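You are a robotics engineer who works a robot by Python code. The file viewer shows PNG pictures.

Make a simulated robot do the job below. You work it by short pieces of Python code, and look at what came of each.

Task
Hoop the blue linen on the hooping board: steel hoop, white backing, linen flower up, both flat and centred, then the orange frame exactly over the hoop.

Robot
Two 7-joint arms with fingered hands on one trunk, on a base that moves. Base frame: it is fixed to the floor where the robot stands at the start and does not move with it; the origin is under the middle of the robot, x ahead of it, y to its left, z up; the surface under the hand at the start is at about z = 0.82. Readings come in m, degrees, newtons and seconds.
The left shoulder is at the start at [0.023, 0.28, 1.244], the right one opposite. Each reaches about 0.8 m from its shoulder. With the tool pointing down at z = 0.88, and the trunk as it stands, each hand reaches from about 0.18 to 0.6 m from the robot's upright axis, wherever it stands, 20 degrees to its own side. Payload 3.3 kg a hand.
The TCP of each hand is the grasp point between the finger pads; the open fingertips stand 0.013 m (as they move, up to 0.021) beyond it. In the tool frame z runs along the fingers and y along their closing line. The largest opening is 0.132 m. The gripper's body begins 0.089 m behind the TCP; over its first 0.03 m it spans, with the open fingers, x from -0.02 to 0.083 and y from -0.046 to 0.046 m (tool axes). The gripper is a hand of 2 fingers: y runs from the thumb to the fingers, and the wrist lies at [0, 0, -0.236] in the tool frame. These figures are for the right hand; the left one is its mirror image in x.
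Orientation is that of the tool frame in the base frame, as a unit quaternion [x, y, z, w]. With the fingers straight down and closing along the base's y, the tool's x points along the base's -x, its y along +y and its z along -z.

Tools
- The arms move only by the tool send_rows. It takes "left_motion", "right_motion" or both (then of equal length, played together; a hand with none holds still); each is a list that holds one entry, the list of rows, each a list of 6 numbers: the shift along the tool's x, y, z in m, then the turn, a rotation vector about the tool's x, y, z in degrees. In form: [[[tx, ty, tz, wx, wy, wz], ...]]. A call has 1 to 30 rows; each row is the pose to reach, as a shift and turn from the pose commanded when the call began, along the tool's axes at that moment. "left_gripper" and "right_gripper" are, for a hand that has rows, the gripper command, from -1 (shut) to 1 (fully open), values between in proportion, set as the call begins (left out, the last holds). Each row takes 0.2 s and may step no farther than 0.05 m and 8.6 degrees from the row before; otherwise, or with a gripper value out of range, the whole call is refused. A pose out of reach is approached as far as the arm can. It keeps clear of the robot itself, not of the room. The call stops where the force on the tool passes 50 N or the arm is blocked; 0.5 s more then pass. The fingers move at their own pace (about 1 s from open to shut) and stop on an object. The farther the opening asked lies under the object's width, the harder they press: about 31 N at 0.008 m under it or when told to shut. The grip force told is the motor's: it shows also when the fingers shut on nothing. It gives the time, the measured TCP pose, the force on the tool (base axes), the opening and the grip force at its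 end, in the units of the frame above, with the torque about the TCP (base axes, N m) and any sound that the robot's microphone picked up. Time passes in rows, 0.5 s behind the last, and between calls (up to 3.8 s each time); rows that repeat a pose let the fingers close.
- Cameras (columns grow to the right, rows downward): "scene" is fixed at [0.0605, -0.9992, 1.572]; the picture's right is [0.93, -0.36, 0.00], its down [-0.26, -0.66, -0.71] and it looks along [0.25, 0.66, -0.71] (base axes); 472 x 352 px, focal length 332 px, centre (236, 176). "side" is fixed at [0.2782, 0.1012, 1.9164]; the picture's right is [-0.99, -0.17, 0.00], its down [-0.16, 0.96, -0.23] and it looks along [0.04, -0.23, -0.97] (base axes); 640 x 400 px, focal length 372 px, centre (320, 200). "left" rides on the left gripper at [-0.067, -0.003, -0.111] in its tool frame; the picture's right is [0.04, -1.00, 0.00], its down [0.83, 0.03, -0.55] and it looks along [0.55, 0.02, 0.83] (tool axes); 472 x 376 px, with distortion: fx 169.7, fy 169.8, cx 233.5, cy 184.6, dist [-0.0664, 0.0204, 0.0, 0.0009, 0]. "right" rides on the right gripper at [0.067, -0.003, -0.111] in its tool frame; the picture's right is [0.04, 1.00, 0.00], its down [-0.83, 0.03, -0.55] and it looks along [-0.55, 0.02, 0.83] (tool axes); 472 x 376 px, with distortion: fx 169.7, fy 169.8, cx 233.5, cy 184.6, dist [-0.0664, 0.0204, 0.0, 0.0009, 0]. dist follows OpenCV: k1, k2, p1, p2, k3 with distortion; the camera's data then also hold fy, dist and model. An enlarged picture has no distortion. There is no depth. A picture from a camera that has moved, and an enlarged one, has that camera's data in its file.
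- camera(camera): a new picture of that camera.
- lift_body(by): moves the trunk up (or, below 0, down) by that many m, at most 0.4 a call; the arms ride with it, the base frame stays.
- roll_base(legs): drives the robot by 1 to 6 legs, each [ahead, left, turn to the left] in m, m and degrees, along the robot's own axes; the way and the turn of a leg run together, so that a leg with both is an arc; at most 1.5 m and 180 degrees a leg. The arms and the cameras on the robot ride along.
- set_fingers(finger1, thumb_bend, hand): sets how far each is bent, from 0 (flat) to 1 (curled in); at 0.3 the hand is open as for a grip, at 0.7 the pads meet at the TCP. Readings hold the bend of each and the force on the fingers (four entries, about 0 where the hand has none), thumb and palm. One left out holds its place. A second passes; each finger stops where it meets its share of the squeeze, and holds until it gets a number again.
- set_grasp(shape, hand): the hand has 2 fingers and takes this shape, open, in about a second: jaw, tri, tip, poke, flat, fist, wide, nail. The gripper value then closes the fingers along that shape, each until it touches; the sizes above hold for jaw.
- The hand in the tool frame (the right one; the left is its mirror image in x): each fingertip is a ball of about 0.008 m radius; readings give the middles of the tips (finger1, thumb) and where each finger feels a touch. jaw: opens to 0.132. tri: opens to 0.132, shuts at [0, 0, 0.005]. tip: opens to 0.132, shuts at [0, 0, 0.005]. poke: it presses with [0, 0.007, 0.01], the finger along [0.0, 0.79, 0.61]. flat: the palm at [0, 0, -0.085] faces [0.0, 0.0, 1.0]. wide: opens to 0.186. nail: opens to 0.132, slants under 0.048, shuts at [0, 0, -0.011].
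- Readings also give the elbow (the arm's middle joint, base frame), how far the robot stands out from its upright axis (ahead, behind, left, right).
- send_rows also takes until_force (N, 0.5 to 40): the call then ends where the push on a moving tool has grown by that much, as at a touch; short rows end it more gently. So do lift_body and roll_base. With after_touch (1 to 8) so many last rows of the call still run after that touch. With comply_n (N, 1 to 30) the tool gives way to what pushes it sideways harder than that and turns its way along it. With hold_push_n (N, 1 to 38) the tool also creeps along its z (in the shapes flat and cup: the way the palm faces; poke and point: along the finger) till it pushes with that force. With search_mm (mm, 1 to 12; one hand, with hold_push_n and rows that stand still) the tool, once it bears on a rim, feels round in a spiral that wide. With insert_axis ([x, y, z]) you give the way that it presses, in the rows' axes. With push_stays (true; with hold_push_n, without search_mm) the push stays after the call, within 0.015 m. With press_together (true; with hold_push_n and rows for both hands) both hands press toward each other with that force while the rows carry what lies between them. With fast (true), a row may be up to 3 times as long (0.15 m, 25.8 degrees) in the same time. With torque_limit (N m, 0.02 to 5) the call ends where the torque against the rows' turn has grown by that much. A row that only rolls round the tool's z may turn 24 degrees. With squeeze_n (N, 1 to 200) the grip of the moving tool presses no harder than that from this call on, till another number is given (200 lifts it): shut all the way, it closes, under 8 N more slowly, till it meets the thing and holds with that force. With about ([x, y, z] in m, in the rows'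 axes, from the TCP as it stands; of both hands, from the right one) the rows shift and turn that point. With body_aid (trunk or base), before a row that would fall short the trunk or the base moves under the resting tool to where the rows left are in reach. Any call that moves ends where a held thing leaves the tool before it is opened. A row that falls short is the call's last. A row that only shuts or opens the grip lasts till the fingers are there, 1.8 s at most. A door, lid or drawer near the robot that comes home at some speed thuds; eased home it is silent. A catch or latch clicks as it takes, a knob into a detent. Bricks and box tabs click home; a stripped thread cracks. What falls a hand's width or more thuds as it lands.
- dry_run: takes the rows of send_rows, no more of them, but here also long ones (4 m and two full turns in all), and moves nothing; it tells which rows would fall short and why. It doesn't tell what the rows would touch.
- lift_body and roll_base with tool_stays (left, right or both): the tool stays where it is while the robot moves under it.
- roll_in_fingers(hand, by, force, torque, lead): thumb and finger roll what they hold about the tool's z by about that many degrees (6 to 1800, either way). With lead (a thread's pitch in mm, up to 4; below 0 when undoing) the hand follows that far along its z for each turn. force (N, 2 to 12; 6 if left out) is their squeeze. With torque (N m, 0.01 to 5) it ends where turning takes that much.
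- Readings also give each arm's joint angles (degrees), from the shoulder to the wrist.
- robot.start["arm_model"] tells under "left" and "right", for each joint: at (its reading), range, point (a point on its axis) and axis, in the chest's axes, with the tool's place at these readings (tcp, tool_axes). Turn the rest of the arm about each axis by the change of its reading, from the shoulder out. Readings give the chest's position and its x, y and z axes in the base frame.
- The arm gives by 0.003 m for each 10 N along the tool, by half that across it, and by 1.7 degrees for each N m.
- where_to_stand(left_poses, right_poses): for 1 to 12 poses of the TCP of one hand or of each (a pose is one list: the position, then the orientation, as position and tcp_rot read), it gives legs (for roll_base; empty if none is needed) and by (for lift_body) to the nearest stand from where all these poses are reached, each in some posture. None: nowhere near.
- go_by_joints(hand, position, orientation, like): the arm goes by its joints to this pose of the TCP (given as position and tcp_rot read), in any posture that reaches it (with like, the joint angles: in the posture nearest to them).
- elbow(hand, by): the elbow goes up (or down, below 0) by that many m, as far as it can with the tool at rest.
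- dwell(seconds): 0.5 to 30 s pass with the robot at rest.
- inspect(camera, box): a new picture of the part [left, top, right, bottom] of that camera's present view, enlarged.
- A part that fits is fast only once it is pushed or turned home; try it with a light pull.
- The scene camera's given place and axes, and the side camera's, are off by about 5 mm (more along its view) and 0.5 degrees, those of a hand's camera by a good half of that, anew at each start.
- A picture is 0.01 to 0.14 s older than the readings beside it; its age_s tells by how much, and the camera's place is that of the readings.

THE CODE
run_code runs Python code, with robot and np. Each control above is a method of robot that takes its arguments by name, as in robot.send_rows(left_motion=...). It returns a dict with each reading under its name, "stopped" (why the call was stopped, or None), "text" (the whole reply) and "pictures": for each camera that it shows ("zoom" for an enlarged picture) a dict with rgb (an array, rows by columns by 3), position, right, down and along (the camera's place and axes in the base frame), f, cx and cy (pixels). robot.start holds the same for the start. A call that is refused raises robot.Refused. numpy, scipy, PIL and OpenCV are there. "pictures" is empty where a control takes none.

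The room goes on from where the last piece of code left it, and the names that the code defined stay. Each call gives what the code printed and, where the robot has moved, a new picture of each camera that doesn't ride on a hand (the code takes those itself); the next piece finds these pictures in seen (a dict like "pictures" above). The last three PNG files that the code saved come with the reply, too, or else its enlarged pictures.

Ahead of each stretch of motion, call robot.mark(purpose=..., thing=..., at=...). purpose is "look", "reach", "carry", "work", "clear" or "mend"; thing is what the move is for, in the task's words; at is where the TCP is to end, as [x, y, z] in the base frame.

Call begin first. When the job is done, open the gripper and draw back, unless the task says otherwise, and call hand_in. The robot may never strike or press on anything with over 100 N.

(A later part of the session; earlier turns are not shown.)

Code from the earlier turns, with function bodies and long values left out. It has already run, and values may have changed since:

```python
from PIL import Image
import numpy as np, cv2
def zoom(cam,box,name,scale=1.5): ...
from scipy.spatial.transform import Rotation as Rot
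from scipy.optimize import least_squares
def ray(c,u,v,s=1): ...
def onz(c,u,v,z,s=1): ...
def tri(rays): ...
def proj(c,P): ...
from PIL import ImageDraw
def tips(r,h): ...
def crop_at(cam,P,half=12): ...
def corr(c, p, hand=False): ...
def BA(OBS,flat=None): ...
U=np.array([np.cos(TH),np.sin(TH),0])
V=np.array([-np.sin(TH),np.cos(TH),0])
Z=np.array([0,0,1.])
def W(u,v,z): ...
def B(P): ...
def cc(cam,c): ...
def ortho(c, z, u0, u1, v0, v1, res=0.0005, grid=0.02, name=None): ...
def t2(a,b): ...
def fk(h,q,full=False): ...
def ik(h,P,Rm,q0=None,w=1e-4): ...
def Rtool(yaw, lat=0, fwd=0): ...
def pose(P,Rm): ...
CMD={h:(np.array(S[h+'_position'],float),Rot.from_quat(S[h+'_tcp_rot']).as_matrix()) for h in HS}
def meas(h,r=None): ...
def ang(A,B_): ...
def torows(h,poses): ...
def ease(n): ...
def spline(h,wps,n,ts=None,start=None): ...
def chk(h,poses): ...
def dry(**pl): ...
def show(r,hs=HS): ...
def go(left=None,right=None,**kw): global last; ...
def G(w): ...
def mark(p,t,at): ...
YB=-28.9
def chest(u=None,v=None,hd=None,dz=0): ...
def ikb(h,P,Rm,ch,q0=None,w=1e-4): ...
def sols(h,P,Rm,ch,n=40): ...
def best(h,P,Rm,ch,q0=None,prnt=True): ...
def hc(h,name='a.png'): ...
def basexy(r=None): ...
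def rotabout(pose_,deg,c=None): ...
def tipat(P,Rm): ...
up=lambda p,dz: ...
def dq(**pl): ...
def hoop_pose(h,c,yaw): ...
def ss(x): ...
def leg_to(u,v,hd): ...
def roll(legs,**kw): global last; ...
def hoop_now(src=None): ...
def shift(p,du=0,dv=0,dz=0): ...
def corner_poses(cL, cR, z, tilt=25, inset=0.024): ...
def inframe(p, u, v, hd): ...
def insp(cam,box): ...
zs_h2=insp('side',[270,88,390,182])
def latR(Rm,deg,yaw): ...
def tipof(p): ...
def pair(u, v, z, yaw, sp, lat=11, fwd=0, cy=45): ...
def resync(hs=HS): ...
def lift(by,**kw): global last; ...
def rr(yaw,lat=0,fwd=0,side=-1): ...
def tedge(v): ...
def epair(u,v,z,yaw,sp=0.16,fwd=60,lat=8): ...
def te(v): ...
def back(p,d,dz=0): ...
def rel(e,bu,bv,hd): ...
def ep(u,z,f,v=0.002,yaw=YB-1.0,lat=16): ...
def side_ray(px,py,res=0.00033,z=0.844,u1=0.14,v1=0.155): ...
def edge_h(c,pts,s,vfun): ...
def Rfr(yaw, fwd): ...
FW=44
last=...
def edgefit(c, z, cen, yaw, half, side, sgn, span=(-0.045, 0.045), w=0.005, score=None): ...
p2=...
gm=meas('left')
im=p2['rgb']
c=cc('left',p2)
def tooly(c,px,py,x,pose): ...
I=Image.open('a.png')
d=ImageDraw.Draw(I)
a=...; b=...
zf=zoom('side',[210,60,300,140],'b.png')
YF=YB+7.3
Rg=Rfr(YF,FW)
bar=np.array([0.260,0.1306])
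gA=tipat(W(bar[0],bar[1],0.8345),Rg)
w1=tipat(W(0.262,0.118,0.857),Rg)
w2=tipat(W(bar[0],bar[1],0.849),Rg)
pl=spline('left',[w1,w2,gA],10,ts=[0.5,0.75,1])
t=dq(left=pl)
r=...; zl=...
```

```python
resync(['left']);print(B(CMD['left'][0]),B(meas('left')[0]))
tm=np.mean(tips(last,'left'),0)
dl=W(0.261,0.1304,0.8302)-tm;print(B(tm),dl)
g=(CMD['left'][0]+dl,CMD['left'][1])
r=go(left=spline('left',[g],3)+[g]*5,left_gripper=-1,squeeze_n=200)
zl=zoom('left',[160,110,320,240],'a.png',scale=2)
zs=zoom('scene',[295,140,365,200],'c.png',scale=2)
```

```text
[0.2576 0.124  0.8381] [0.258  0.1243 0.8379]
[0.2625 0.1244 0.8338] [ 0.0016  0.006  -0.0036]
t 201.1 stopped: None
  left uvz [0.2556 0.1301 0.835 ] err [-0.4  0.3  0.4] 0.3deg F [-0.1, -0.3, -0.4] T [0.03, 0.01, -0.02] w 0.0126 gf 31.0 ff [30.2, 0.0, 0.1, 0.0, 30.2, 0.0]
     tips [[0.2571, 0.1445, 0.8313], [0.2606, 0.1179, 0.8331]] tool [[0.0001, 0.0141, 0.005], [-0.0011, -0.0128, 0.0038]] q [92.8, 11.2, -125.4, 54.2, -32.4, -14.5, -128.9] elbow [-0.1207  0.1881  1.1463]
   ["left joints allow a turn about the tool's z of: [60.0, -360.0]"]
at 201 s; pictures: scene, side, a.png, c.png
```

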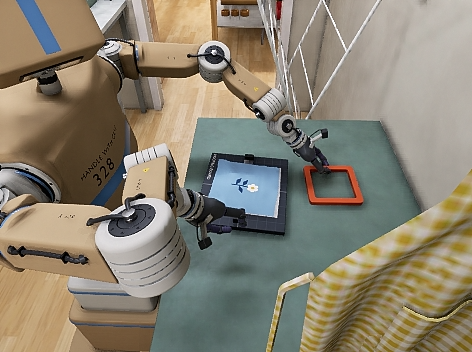

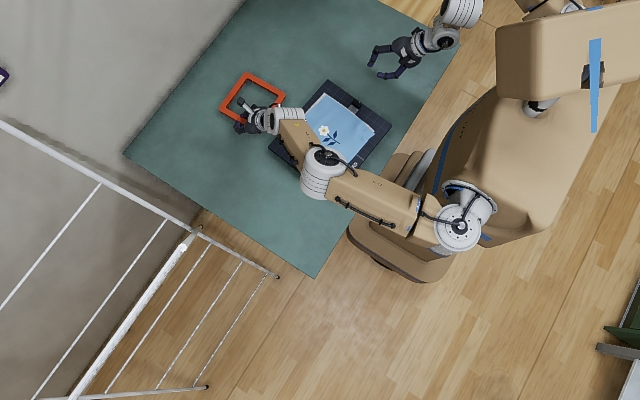

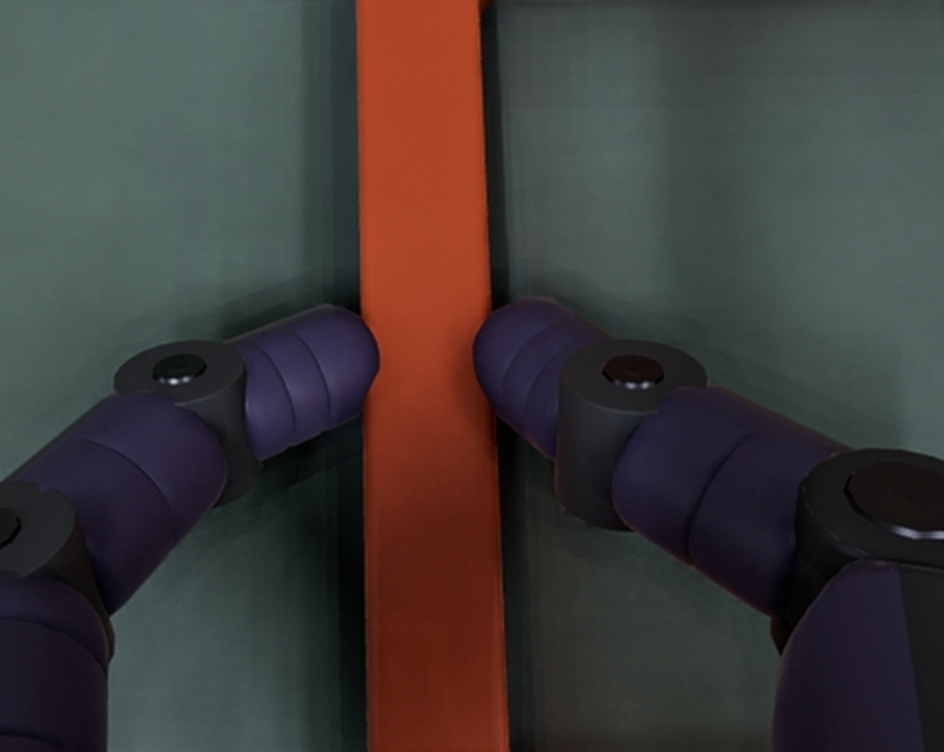

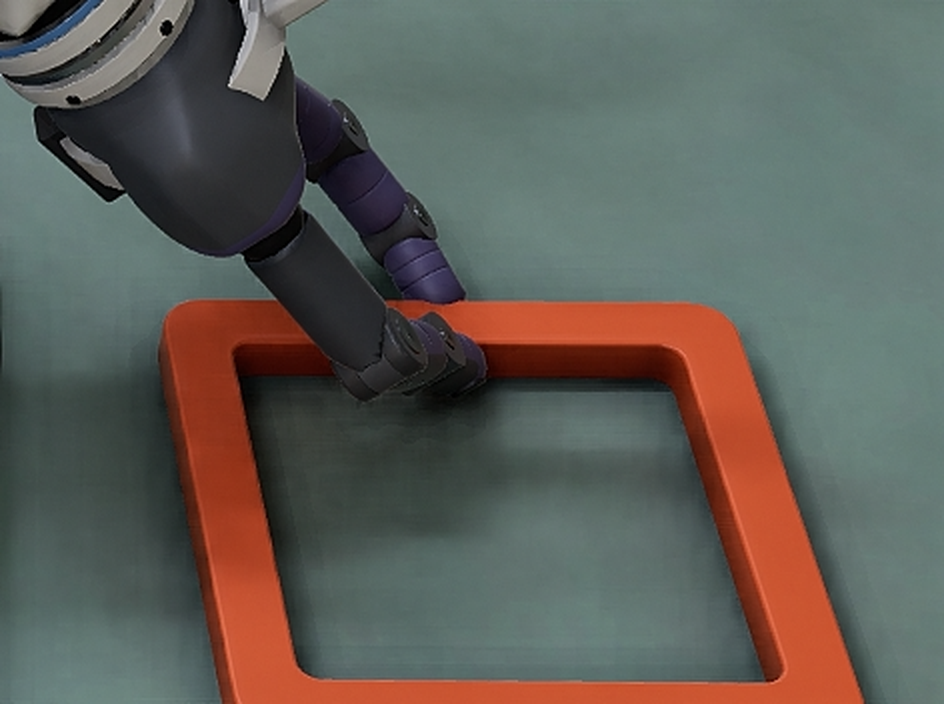

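```python
g=shift(g,0.0015,0,-0.003)
r=go(left=[CMD['left']]*2+spline('left',[g],2),left_gripper=0.024/0.093-1)
fz=r['left_contact_force'][2]
if fz<1.0: g=up(g,-0.0007)
r=go(left=[g]*5,left_gripper=-1)
zl=zoom('left',[160,110,320,240],'a.png',scale=2)
zs=zoom('scene',[295,140,365,200],'c.png',scale=2)
```

```text
t 202.9 stopped: None
  left uvz [0.2583 0.1295 0.8329] err [ 0.4 -0.9  1.3] 0.4deg F [-0.9, 0.3, 3.0] T [-0.05, -0.01, -0.01] w 0.0235 gf 0.1 ff [1.6, 0.0, 0.0, 0.0, 1.2, 0.0]
     tips [[0.2594, 0.1485, 0.8295], [0.2628, 0.1099, 0.8296]] tool [[-0.0002, 0.0188, 0.0049], [0.001, -0.02, 0.0037]] q [92.4, 10.8, -125.5, 53.0, -32.0, -14.0, -129.3] elbow [-0.1183  0.1847  1.1471]
   ["left joints allow a turn about the tool's z of: [60.0, -360.0]"]
t 204.2 stopped: None
  left uvz [0.2583 0.1305 0.8331] err [0.9 0.  1.5] 0.4deg F [0.7, -1.9, 2.7] T [-0.05, -0.01, 0.02] w 0.0151 gf 31.0 ff [28.9, 0.0, 0.0, 0.1, 32.0, 0.1]
     tips [[0.2597, 0.144, 0.83], [0.2626, 0.1167, 0.8301]] tool [[-0.0001, 0.0132, 0.0043], [0.0004, -0.0142, 0.0039]] q [92.3, 10.7, -125.5, 52.8, -31.9, -14.0, -129.3] elbow [-0.1177  0.1847  1.1469]
   ["left joints allow a turn about the tool's z of: [60.0, -360.0]"]
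at 204 s; pictures: scene, side, a.png, c.png
```

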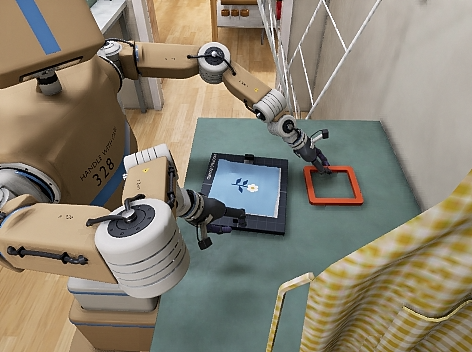

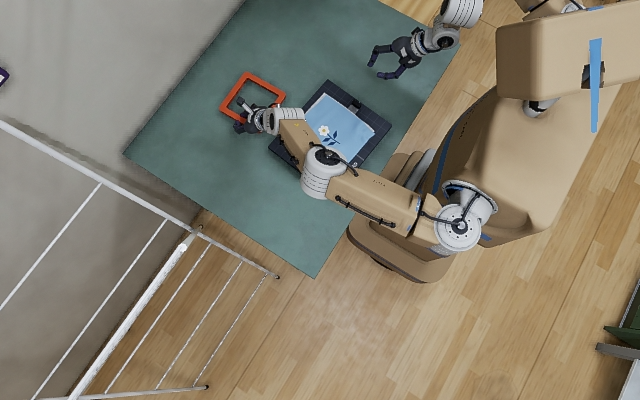

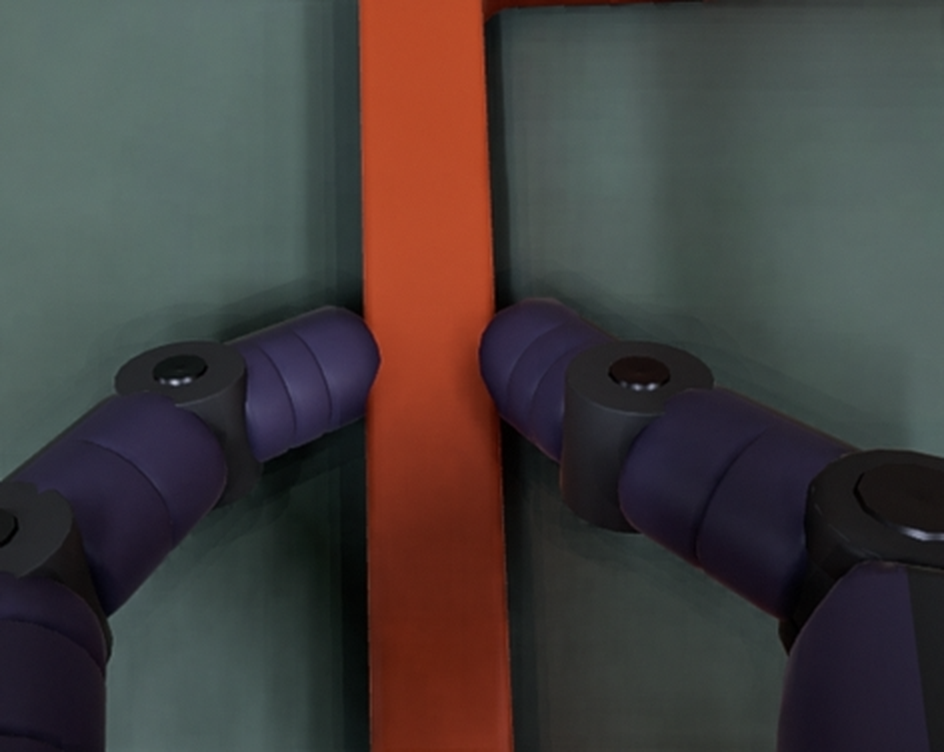

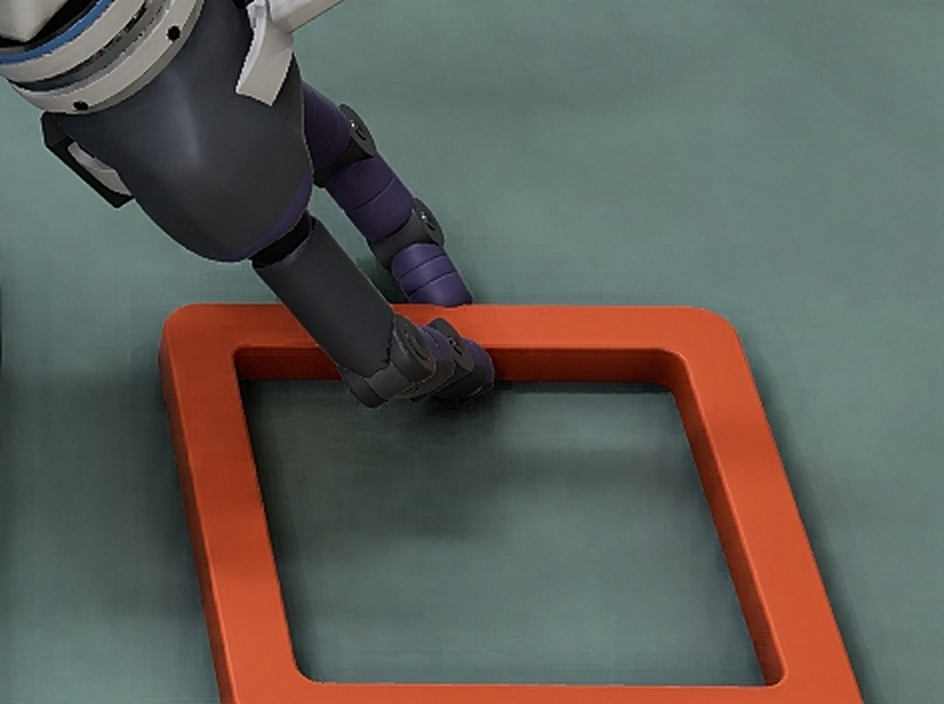

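```python
ref={'left':zoom('left',[150,40,440,330],'a.png',scale=1),'side':zoom('side',[210,60,300,140],'a.png',scale=1),'scene':zoom('scene',[290,140,380,215],'a.png',scale=1)};refm=meas('left')
mark('carry','orange frame',W(-0.004,0.07,0.856))
l1=up(g,0.022)
r=go(left=spline('left',[l1],6))
cur={'left':zoom('left',[150,40,440,330],'a.png',scale=2),'side':zoom('side',[210,60,300,140],'b.png',scale=1.5),'scene':zoom('scene',[290,140,380,215],'c.png',scale=2)}
```

```text
t 205.9 stopped: None
  left uvz [0.2581 0.1298 0.8539] err [ 0.4 -0.5  0.3] 0.4deg F [0.1, -0.8, -2.8] T [0.15, -0.07, -0.02] w 0.0152 gf 31.4 ff [29.2, 0.0, 0.0, 0.1, 29.5, 0.1]
     tips [[0.2584, 0.1431, 0.8501], [0.2623, 0.1152, 0.8517]] tool [[0.0013, 0.0131, 0.0041], [-0.0001, -0.015, 0.0031]] q [95.3, 11.6, -124.7, 55.7, -34.7, -14.0, -128.6] elbow [-0.1191  0.1876  1.1588]
   ["left joints allow a turn about the tool's z of: [60.0, -360.0]"]
at 206 s; pictures: scene, side, a.png, b.png, c.png
```

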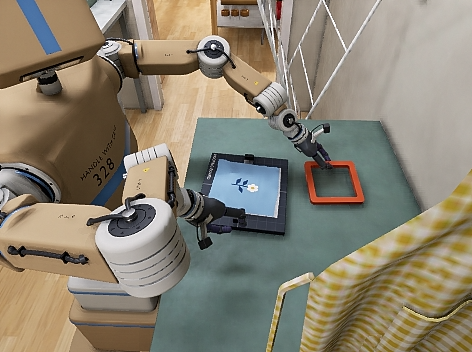

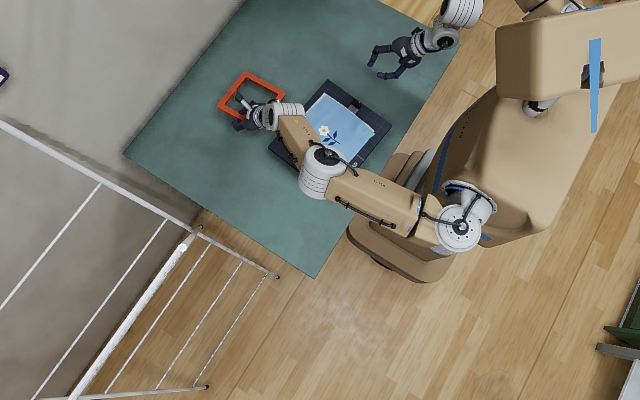

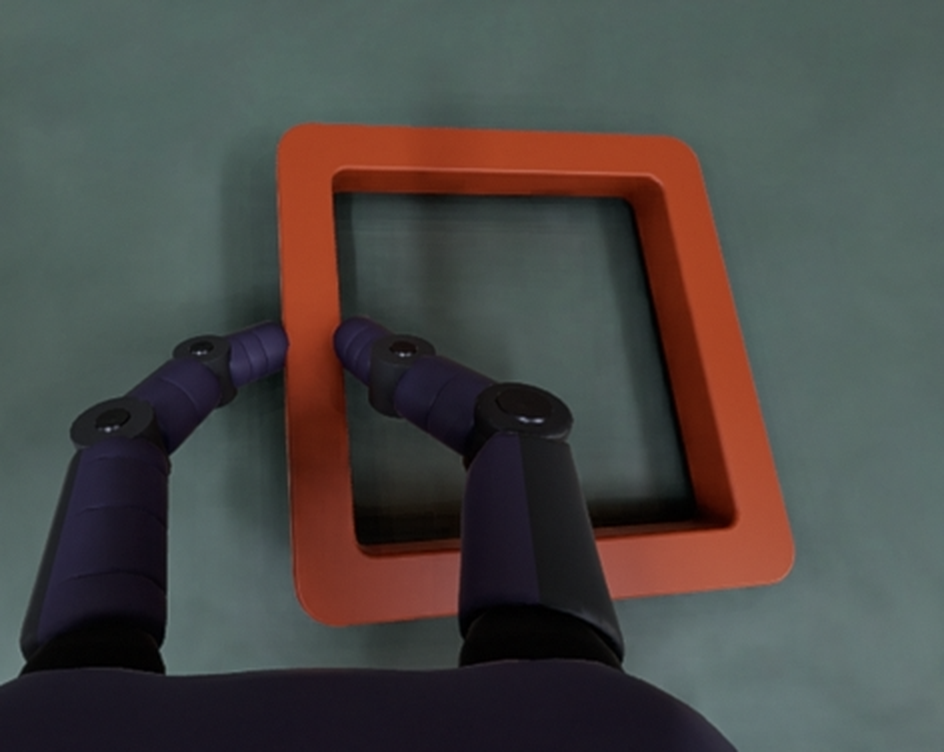

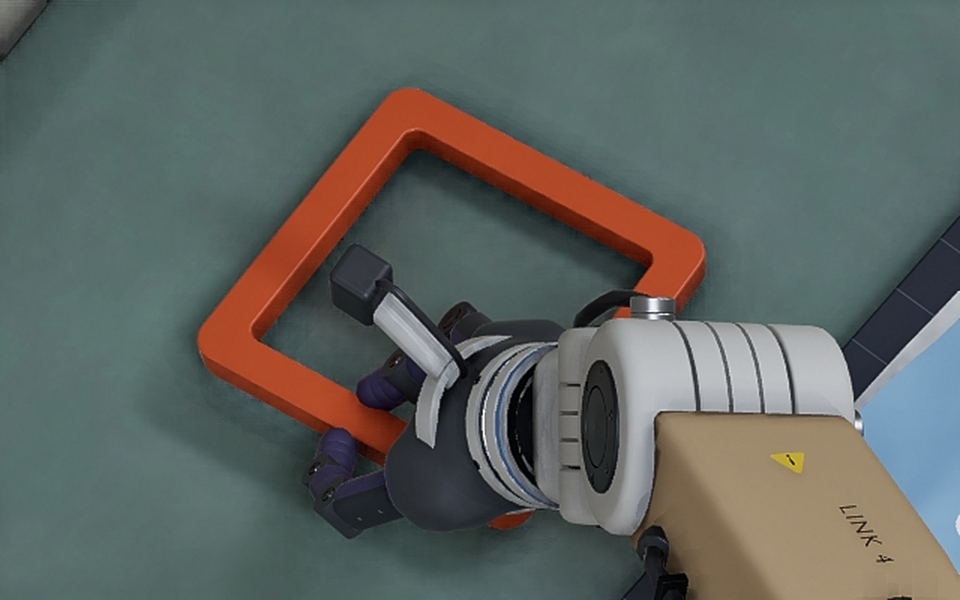

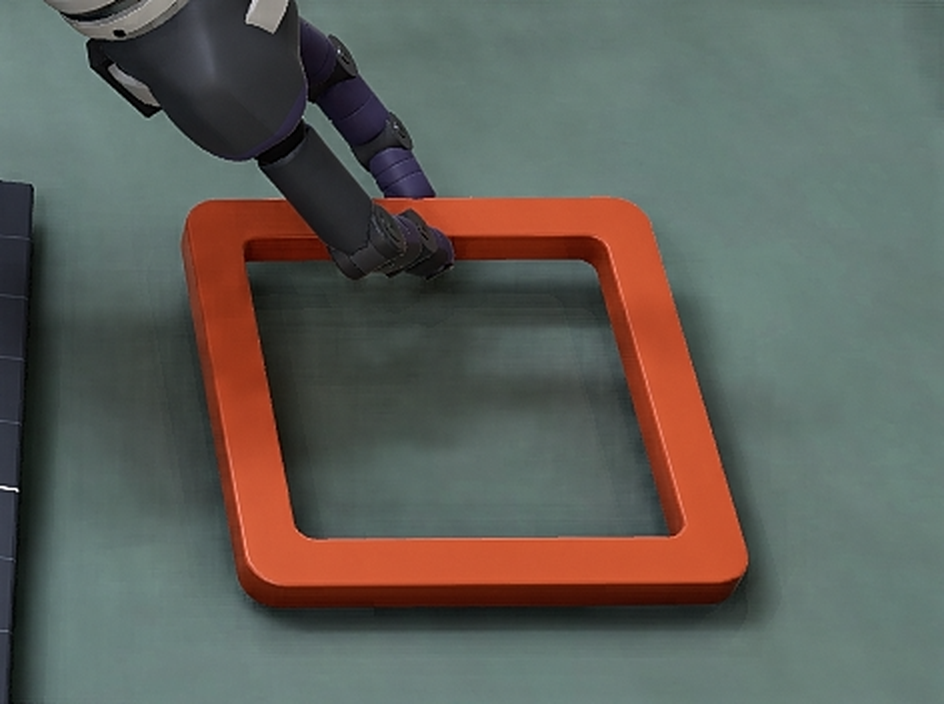

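```python
from scipy.ndimage import map_coordinates
MB=np.stack([U,V,Z],1)
def fpose(x): return W(x[0],x[1],x[2]),MB@Rot.from_euler('xyz',x[3:6],degrees=True).as_matrix()
HF=0.012;RHO=0.0015
def sil(c,x,ts,ho=0.080,hi=0.062,hf=None):
    hf=hf or HF
    P0,R0=fpose(x);o=R0.T@(np.array(c['position'])-P0);out=[]
    for n,t in (((1,0),(0,1)),((-1,0),(0,1)),((0,1),(1,0)),((0,-1),(1,0))):
        n=np.array([*n,0.]);t=np.array([*t,0.])
        for h,sg in ((ho,1),(hi,-1)):
            m=n*sg;ctr=n*(h-sg*RHO)
            vis=(o-n*h)@m>0
            zc=(-hf/2+RHO) if vis else (hf/2-RHO)
            ctr=ctr+np.array([0,0,zc]);d=ctr-o;d-=t*(d@t);d/=np.linalg.norm(d);nn=np.cross(d,t)
            if nn@m<0: nn=-nn
            pts=ctr+RHO*nn+ts[:,None]*t
            out.append((P0+pts@R0.T,P0+(pts+0.001*nn)@R0.T))
    return np.concatenate([a for a,b in out]),np.concatenate([b for a,b in out])
def oscore(rgb):
    f=rgb.astype(float);return (f[...,0]-np.maximum(f[...,1],f[...,2]))/(f.max(-1)+15)
def fitframe(cams,x0,rng=(0.010,0.005,0.003,0.002),draw=None,wts=None,hf=None,fix=None):
    x=np.array(x0,float);ts=np.linspace(-0.05,0.05,21);S_=[oscore(c['rgb']) for c in cams]
    for rg in rng:
        obs=[]
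        for c,s in zip(cams,S_):
            A,Bq=sil(c,x,ts,hf=hf);qa=proj(c,A);qb=proj(c,Bq)
            q3=qa.reshape(8,len(ts),2);tg=np.gradient(q3,axis=1).reshape(-1,2);tg/=np.linalg.norm(tg,axis=1)[:,None]
            nr=np.c_[-tg[:,1],tg[:,0]];sc=((qb-qa)*nr).sum(1);nr*=np.sign(sc)[:,None];sc=np.abs(sc)
            ds=np.linspace(-rg,rg,121)*1000
            Q=qa[:,None,:]+ds[None,:,None]*(nr*sc[:,None])[:,None,:]
            v=map_coordinates(s,[Q[...,1]-0.5,Q[...,0]-0.5],order=1,cval=np.nan)
            ok=np.zeros(len(qa),bool);qo=qa.copy()
            for i in range(len(qa)):
                vi=v[i]
                if np.isnan(vi).any(): continue
                th=0.17;k=np.where((vi[:-1]>th)&(vi[1:]<=th))[0]
                if len(k)==0: continue
                k=k[np.argmin(np.abs(k-60))];qo[i]=Q[i,k]+(Q[i,k+1]-Q[i,k])*(vi[k]-th)/(vi[k]-vi[k+1]);ok[i]=True
            obs.append((qo,nr,sc,ok))
        def f(y):
            o=[]
            for j,(c,(qo,nr,sc,ok)) in enumerate(zip(cams,obs)):
                q=proj(c,sil(c,y,ts,hf=hf)[0]);o.append((((qo-q)*nr).sum(1)/sc)[ok]*(wts[j] if wts else 1))
            if fix: o.append(np.array([(y[k]-v_)*(1e5 if k<3 else 100) for k,v_ in fix.items()]))
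            return np.concatenate(o)
        s_=least_squares(f,x,loss='soft_l1' if rg>0.004 else 'cauchy',f_scale=0.5,x_scale=[1e-3]*3+[1]*3);x=s_.x
    if draw:
        ims=[]
        for c,(qo,nr,sc,ok) in zip(cams,obs):
            I=Image.fromarray(c['rgb']);d=ImageDraw.Draw(I)
            for (a,b),k in zip(proj(c,sil(c,x,ts,hf=hf)[0]),ok): d.ellipse([a-1,b-1,a+1,b+1],fill='lime' if k else 'blue')
            ims.append(np.array(I.resize((int(I.width*560/I.height),560))))
        Image.fromarray(np.concatenate(ims,1)).save(draw)
    print('uvz mm',np.round(x[:3]*1000,1),'roll,pitch,yaw',np.round(x[3:],2),'med',round(np.median(np.abs(s_.fun)),2),'n',[int(o[3].sum()) for o in obs])
    return x
x0=[0.27,0.06,0.828,0,0,7.3]
for nm,Sx in (('ref',ref),('cur',cur)):
    print(nm)
    xs=[0.27,0.06,0.828,0,0,7.3] if nm=='ref' else [0.272,0.06,0.842,4,0,8.5]
    for keys in (['left'],['side','scene'],['left','side','scene']):
        print(keys,end=' ');xx=fitframe([cc(k,Sx[k]) for k in keys],xs,draw=('a.png' if nm=='ref' else 'b.png') if len(keys)==3 else None)
```

```text
ref
['left'] uvz mm [267.   58.  829.4] roll,pitch,yaw [0.29 0.38 7.6 ] med 0.57 n [152]
['side', 'scene'] uvz mm [268.4  60.  830.3] roll,pitch,yaw [0.92 0.6  8.04] med 0.66 n [118, 147]
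['left', 'side', 'scene'] uvz mm [268.5  59.9 830.1] roll,pitch,yaw [0.14 1.79 7.19] med 0.66 n [110, 109, 142]
cur
['left'] uvz mm [268.2  59.2 841.1] roll,pitch,yaw [7.66 0.4  8.89] med 0.13 n [100]
['side', 'scene'] uvz mm [269.4  61.4 843. ] roll,pitch,yaw [7.06 0.62 8.93] med 0.81 n [114, 154]
['left', 'side', 'scene'] uvz mm [269.3  60.4 841.9] roll,pitch,yaw [7.78 1.75 9.24] med 0.65 n [107, 91, 143]
at 206 s; pictures: none, as the robot has not moved
```

View b.png

```text
The path b.png is not an absolute path, it should start with `/`. Maybe you meant /b.png?
```

```python
import os;print(os.getcwd())
def resid(c,x,**kw):
    ts=np.linspace(-0.05,0.05,21);s=oscore(c['rgb'])
    A,Bq=sil(c,x,ts,**kw);qa=proj(c,A);qb=proj(c,Bq)
    tg=np.gradient(qa.reshape(8,len(ts),2),axis=1).reshape(-1,2);tg/=np.linalg.norm(tg,axis=1)[:,None]
    nr=np.c_[-tg[:,1],tg[:,0]];sc=((qb-qa)*nr).sum(1);nr*=np.sign(sc)[:,None];sc=np.abs(sc)
    ds=np.linspace(-5,5,201);Q=qa[:,None,:]+ds[None,:,None]*(nr*sc[:,None])[:,None,:]
    v=map_coordinates(s,[Q[...,1]-0.5,Q[...,0]-0.5],order=1,cval=np.nan);o=np.full(len(qa),np.nan)
    for i in range(len(qa)):
        k=np.where((v[i,:-1]>0.17)&(v[i,1:]<=0.17))[0]
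        if len(k): o[i]=ds[k[np.argmin(np.abs(k-100))]]
    return dict(zip(['far o','far i','near o','near i','left o','left i','right o','right i'],np.round(np.nanmedian(o.reshape(8,-1),1),1).tolist()))
for k in ref: print(k,resid(cc(k,ref[k]),[0.2685,0.06,0.828,0,0,7.6]))
Image.open('b.png').save('b2.png')
```

```text
/workdir/runs/start0
left {'far o': -0.6, 'far i': 2.6, 'near o': 2.4, 'near i': -1.0, 'left o': -1.5, 'left i': 3.4, 'right o': 2.2, 'right i': -0.7}
side {'far o': 1.9, 'far i': -0.3, 'near o': -0.5, 'near i': 1.8, 'left o': -0.0, 'left i': 1.0, 'right o': 1.1, 'right i': 0.2}
scene {'far o': 1.2, 'far i': 0.3, 'near o': 0.2, 'near i': 1.5, 'left o': 2.5, 'left i': -0.4, 'right o': -0.6, 'right i': 2.5}
at 206 s; pictures: none, as the robot has not moved
```

```python
HF=0.014;RHO=0.001
for k in ref: print(k,resid(cc(k,ref[k]),[0.2685,0.06,0.8295,0,0,7.6]))
xr=fitframe([cc(k,ref[k]) for k in ('side','scene')],[0.2685,0.06,0.8295,0,0,7.6])
xrl=fitframe([cc('left',ref['left'])],[0.2685,0.06,0.8295,0,0,7.6])
xc=fitframe([cc(k,cur[k]) for k in ('side','scene')],[0.269,0.06,0.842,7,0,9])
xcl=fitframe([cc('left',cur['left'])],[0.269,0.06,0.842,7,0,9])
def tool_for(xt,xc,pose):
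    Pc,Rc=fpose(xc);Pt,Rt=fpose(xt);D=Rt@Rc.T
    return (Pt+D@(pose[0]-Pc),D@pose[1])
xn=np.r_[xc[:3],xcl[3]-xrl[3],0,xc[5]]
tA=tool_for([0.245,0.055,0.878,-1,0,7.0],xn,CMD['left'])
w1=tool_for([0.267,0.06,0.86,2.5,0,8.4],xn,CMD['left'])
pl=spline('left',[w1,tA],7)
t=dq(left=pl);print(t,B(tA[0]))
if t.startswith('every'):
    r=go(left=pl)
    cur2={'left':zoom('left',[150,40,440,330],'a.png',scale=2),'side':zoom('side',[210,55,310,145],'b.png',scale=1.5),'scene':zoom('scene',[280,130,380,215],'c.png',scale=2)}
    x2=fitframe([cc(k,cur2[k]) for k in ('side','scene')],[0.245,0.055,0.876,1,0,7.0])
    x2l=fitframe([cc('left',cur2['left'])],x2)
```

```text
left {'far o': -2.5, 'far i': 2.7, 'near o': 1.4, 'near i': -1.0, 'left o': -1.8, 'left i': 3.2, 'right o': 0.1, 'right i': -0.5}
side {'far o': 0.5, 'far i': -0.2, 'near o': -0.5, 'near i': 0.6, 'left o': 0.0, 'left i': 0.2, 'right o': -0.0, 'right i': 0.2}
scene {'far o': -0.0, 'far i': 0.4, 'near o': 0.2, 'near i': 0.6, 'left o': 0.4, 'left i': -0.2, 'right o': -0.5, 'right i': 0.6}
uvz mm [268.5  60.3 830. ] roll,pitch,yaw [-0.02  0.16  7.45] med 0.2 n [118, 153]
uvz mm [267.1  57.7 828.1] roll,pitch,yaw [0.17 0.42 7.56] med 0.18 n [151]
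uvz mm [269.2  61.3 841.9] roll,pitch,yaw [7.28 0.31 8.74] med 0.26 n [114, 154]
uvz mm [268.1  59.3 839.4] roll,pitch,yaw [7.71 0.35 8.88] med 0.4 n [150]
every row is in reach [0.2353 0.125  0.8792]
t 207.7 stopped: None
  left uvz [0.2357 0.1271 0.8784] err [ 1.4  1.7 -0.8] 0.4deg F [0.4, -0.3, -3.0] T [0.16, -0.07, -0.01] w 0.015 gf 30.6 ff [29.6, 0.1, 0.1, 0.0, 29.6, 0.0]
     tips [[0.2365, 0.1397, 0.8727], [0.2393, 0.1123, 0.8785]] tool [[0.0013, 0.0131, 0.0041], [-0.0001, -0.015, 0.0031]] q [99.5, 22.6, -121.6, 71.5, -30.7, -15.3, -126.9] elbow [-0.1387  0.2405  1.1813]
   ["left joints allow a turn about the tool's z of: [60.0, -360.0]"]
uvz mm [244.1  54.7 877.2] roll,pitch,yaw [-0.94  0.66  6.61] med 0.21 n [131, 153]
uvz mm [243.4  54.5 874.5] roll,pitch,yaw [-0.63  0.57  6.63] med 0.16 n [149]
at 208 s; pictures: scene, side, a.png, b.png, c.png
```

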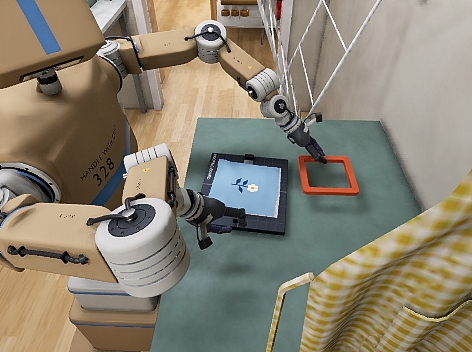

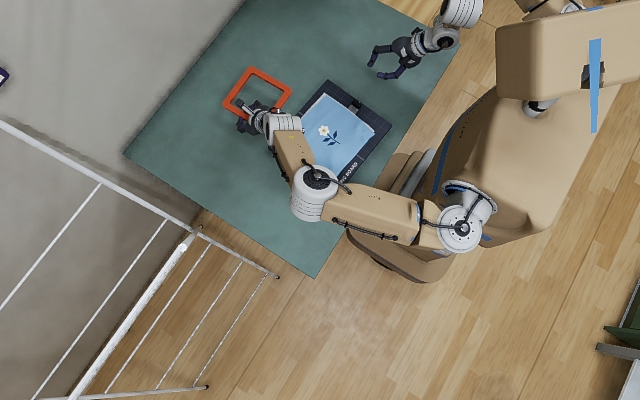

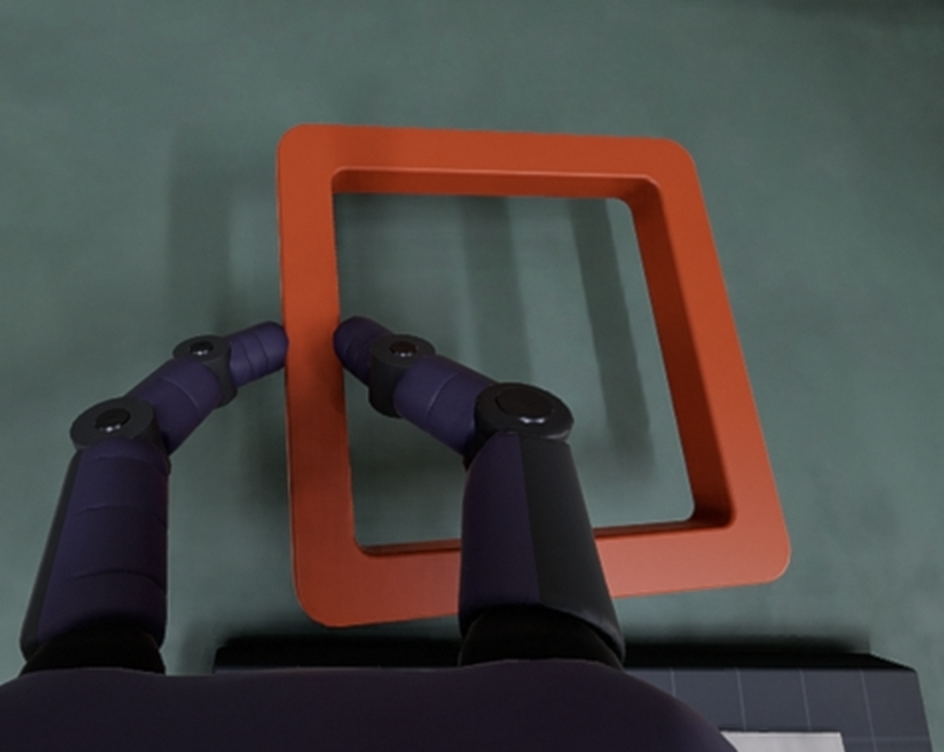

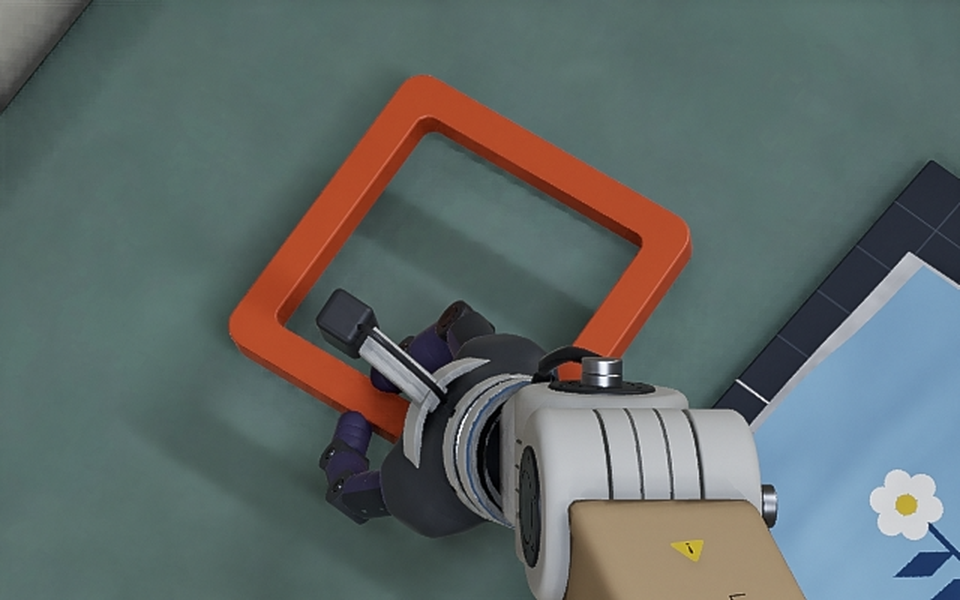

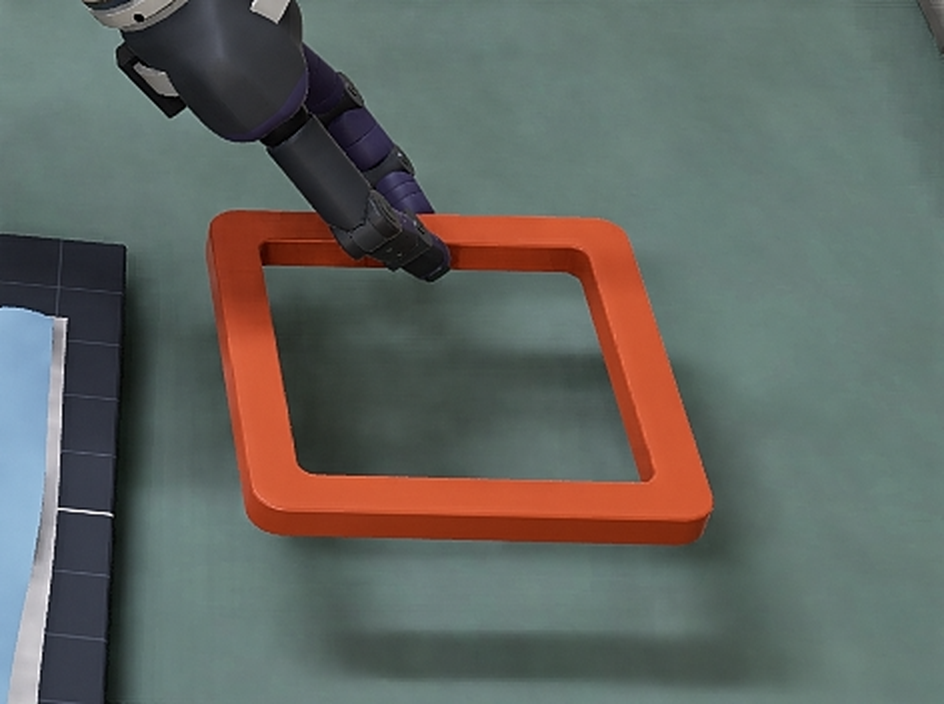

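```python
base_=CMD['left']
ws=[tool_for(x,x2,base_) for x in ([0.19,0.043,0.889,-0.5,0.4,5.2],[0.06,0.012,0.891,0,0,1.5],[-0.0003,-0.0012,0.883,0,0,0])]
pl=spline('left',ws,14,ts=[0.26,0.72,1])
t=dq(left=pl+[up(ws[-1],-0.02),up(ws[-1],-0.037),shift(ws[-1],-0.01,0.0,0.03)]);print(t,B(ws[-1][0]))
mark('carry','orange frame',up(ws[-1],-0.032)[0])
if t.startswith('every'):
    r=go(left=pl)
    cur3={'left':zoom('left',[130,20,450,340],'a.png',scale=2),'side':zoom('side',[265,70,395,190],'b.png',scale=1.5),'scene':zoom('scene',[190,135,300,230],'c.png',scale=2)}
    x3=fitframe([cc(k,cur3[k]) for k in ('side','scene')],[0,-0.001,0.883,0,0,0])
    x3l=fitframe([cc('left',cur3['left'])],x3)
```

```text
every row is in reach [-0.0009  0.0695  0.8861]
t 211.1 stopped: None
  left uvz [0.     0.0712 0.8856] err [ 1.6  1.  -0.5] 0.2deg F [0.4, -0.1, -2.5] T [0.16, -0.12, 0.02] w 0.015 gf 31.0 ff [29.8, 0.1, 0.1, 0.0, 29.6, 0.0]
     tips [[0.0022, 0.0836, 0.8801], [0.002, 0.0564, 0.885]] tool [[0.0013, 0.0131, 0.0041], [0.0002, -0.0145, 0.0034]] q [107.9, 31.1, -123.0, 137.0, -57.8, -53.3, -86.8] elbow [-0.1627  0.2781  1.214 ]
   ["left joints allow a turn about the tool's z of: [80.0, -260.0]"]
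uvz mm [  0.4  -1.1 882.1] roll,pitch,yaw [ 0.24 -0.42  0.23] med 0.37 n [134, 153]
uvz mm [ -0.3  -1.1 878.6] roll,pitch,yaw [ 0.2  -0.27  0.35] med 0.18 n [150]
at 211 s; pictures: scene, side, a.png, b.png, c.png
```

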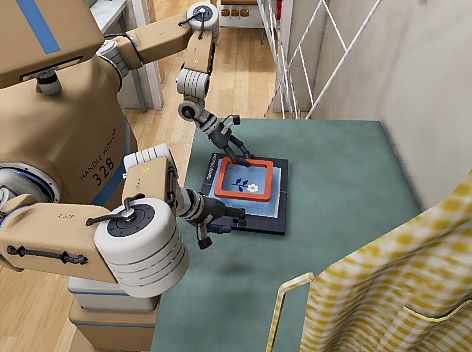

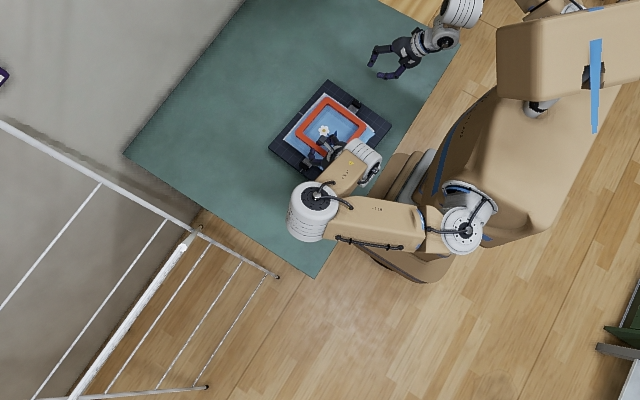

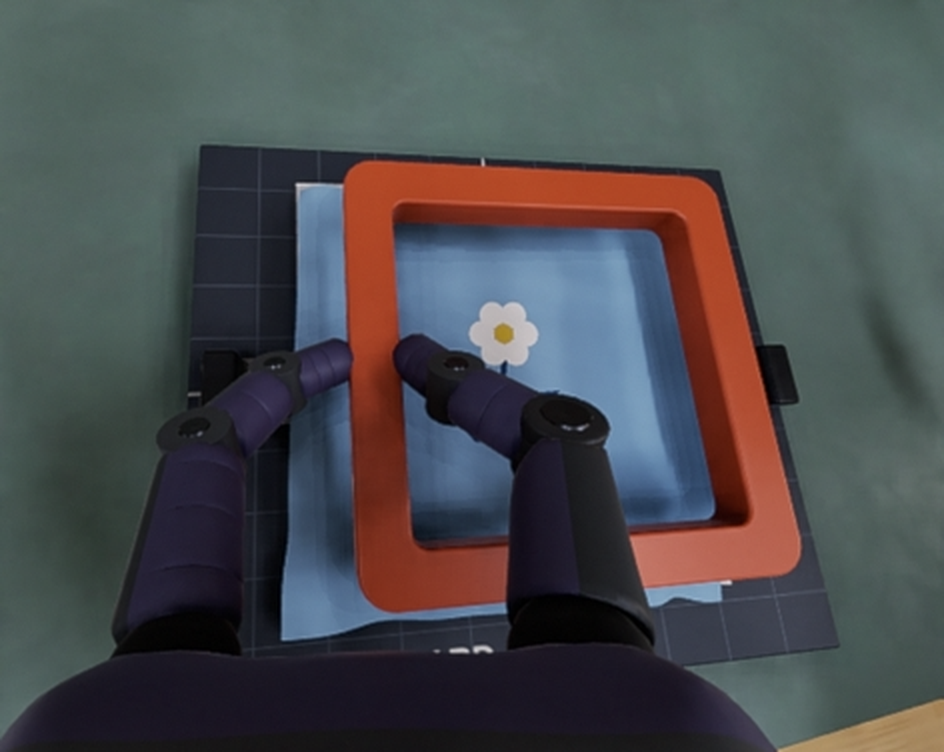

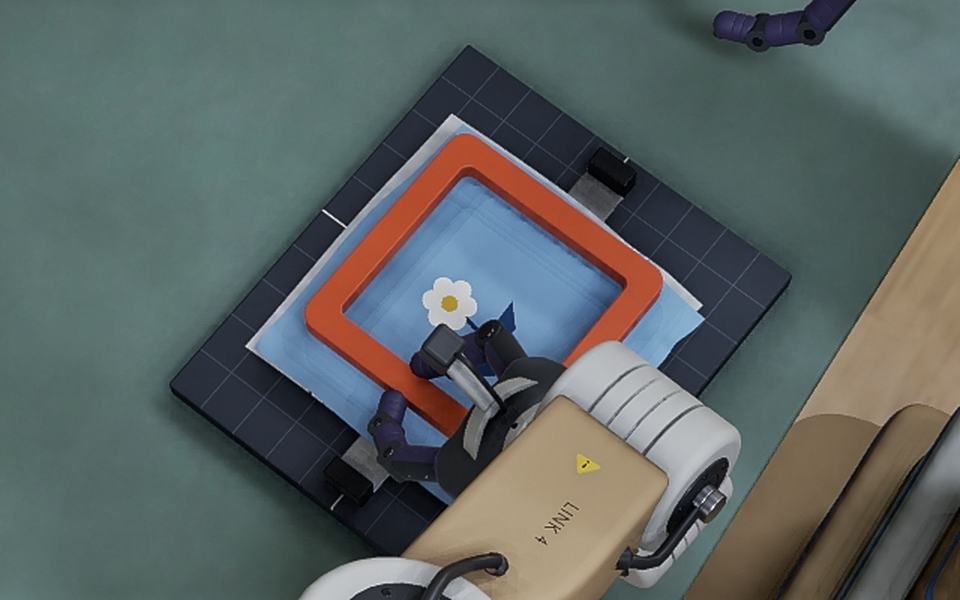

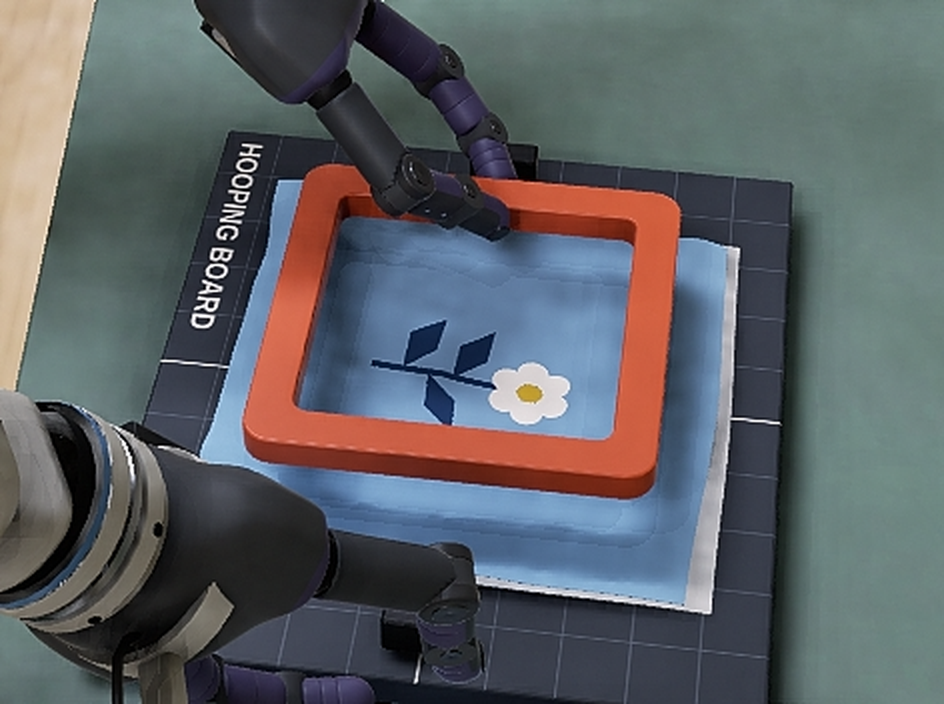

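```python
def line_off(c,z,p0,n,t,half=0.004,L=0.008,ridge=True,sgn=1):
    ds=np.arange(-half,half,0.0001);ts=np.linspace(-L,L,15)
    P=W(p0[0],p0[1],z)+ts[:,None,None]*t+ds[None,:,None]*n
    q=proj(c,P.reshape(-1,3)).reshape(len(ts),len(ds),2)-0.5
    g=map_coordinates(c['rgb'].astype(float).mean(-1),[q[...,1],q[...,0]],order=1).mean(0)
    if not ridge: g=np.gradient(cv2.GaussianBlur(g[None],(0,0),3)[0])*sgn
    w=np.clip(g-(g.max()+np.median(g))/2,0,None);return round(1000*(ds@w)/w.sum(),1)
cS=cc('side',zs_h2)
for nm,c in (('side old',cS),('side',cc('side',cur3['side'])),('scene',cc('scene',cur3['scene']))):
    print(nm,'far mark v',line_off(c,0.840,(0.119,0),V,U),'near mark v',line_off(c,0.840,(-0.119,0),V,U),
      'left mark u',line_off(c,0.840,(0,0.144),U,V,L=0.003),'right mark u',line_off(c,0.840,(0,-0.146),U,V,L=0.002))
# hoop ring in the reference picture
for z in (0.842,):
    print('outer far',line_off(cS,z,(0.08,0.0),U,V,L=0.04,ridge=False,sgn=-1),'outer near',line_off(cS,z,(-0.08,0.0),U,V,L=0.04,ridge=False,sgn=1),
      'inner far',line_off(cS,z,(0.062,0.0),U,V,L=0.04,ridge=False,sgn=1),'inner near',line_off(cS,z,(-0.062,0.0),U,V,L=0.04,ridge=False,sgn=-1),
      'inner left',line_off(cS,z,(0,0.062),V,U,L=0.04,ridge=False,sgn=1),'inner right',line_off(cS,z,(0,-0.062),V,U,L=0.04,ridge=False,sgn=-1))
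o1=ortho(cS,0.842,-0.14,0.14,-0.16,0.16,res=0.0004,name='a.png')
o2=ortho(cc('side',cur3['side']),0.842,-0.14,0.14,-0.16,0.16,res=0.0004,name='b.png')
o3=ortho(cc('scene',cur3['scene']),0.842,-0.14,0.14,-0.16,0.16,res=0.0004,name='c.png')
```

```text
side old far mark v -1.3 near mark v -1.8 left mark u -0.4 right mark u -0.1
side far mark v -1.3 near mark v -3.4 left mark u -0.3 right mark u 0.1
scene far mark v -0.2 near mark v -0.4 left mark u -2.8 right mark u -0.7
outer far -0.3 outer near -0.6 inner far 0.0 inner near -0.5 inner left -0.8 inner right -1.1
at 211 s; pictures: a.png, b.png, c.png
```

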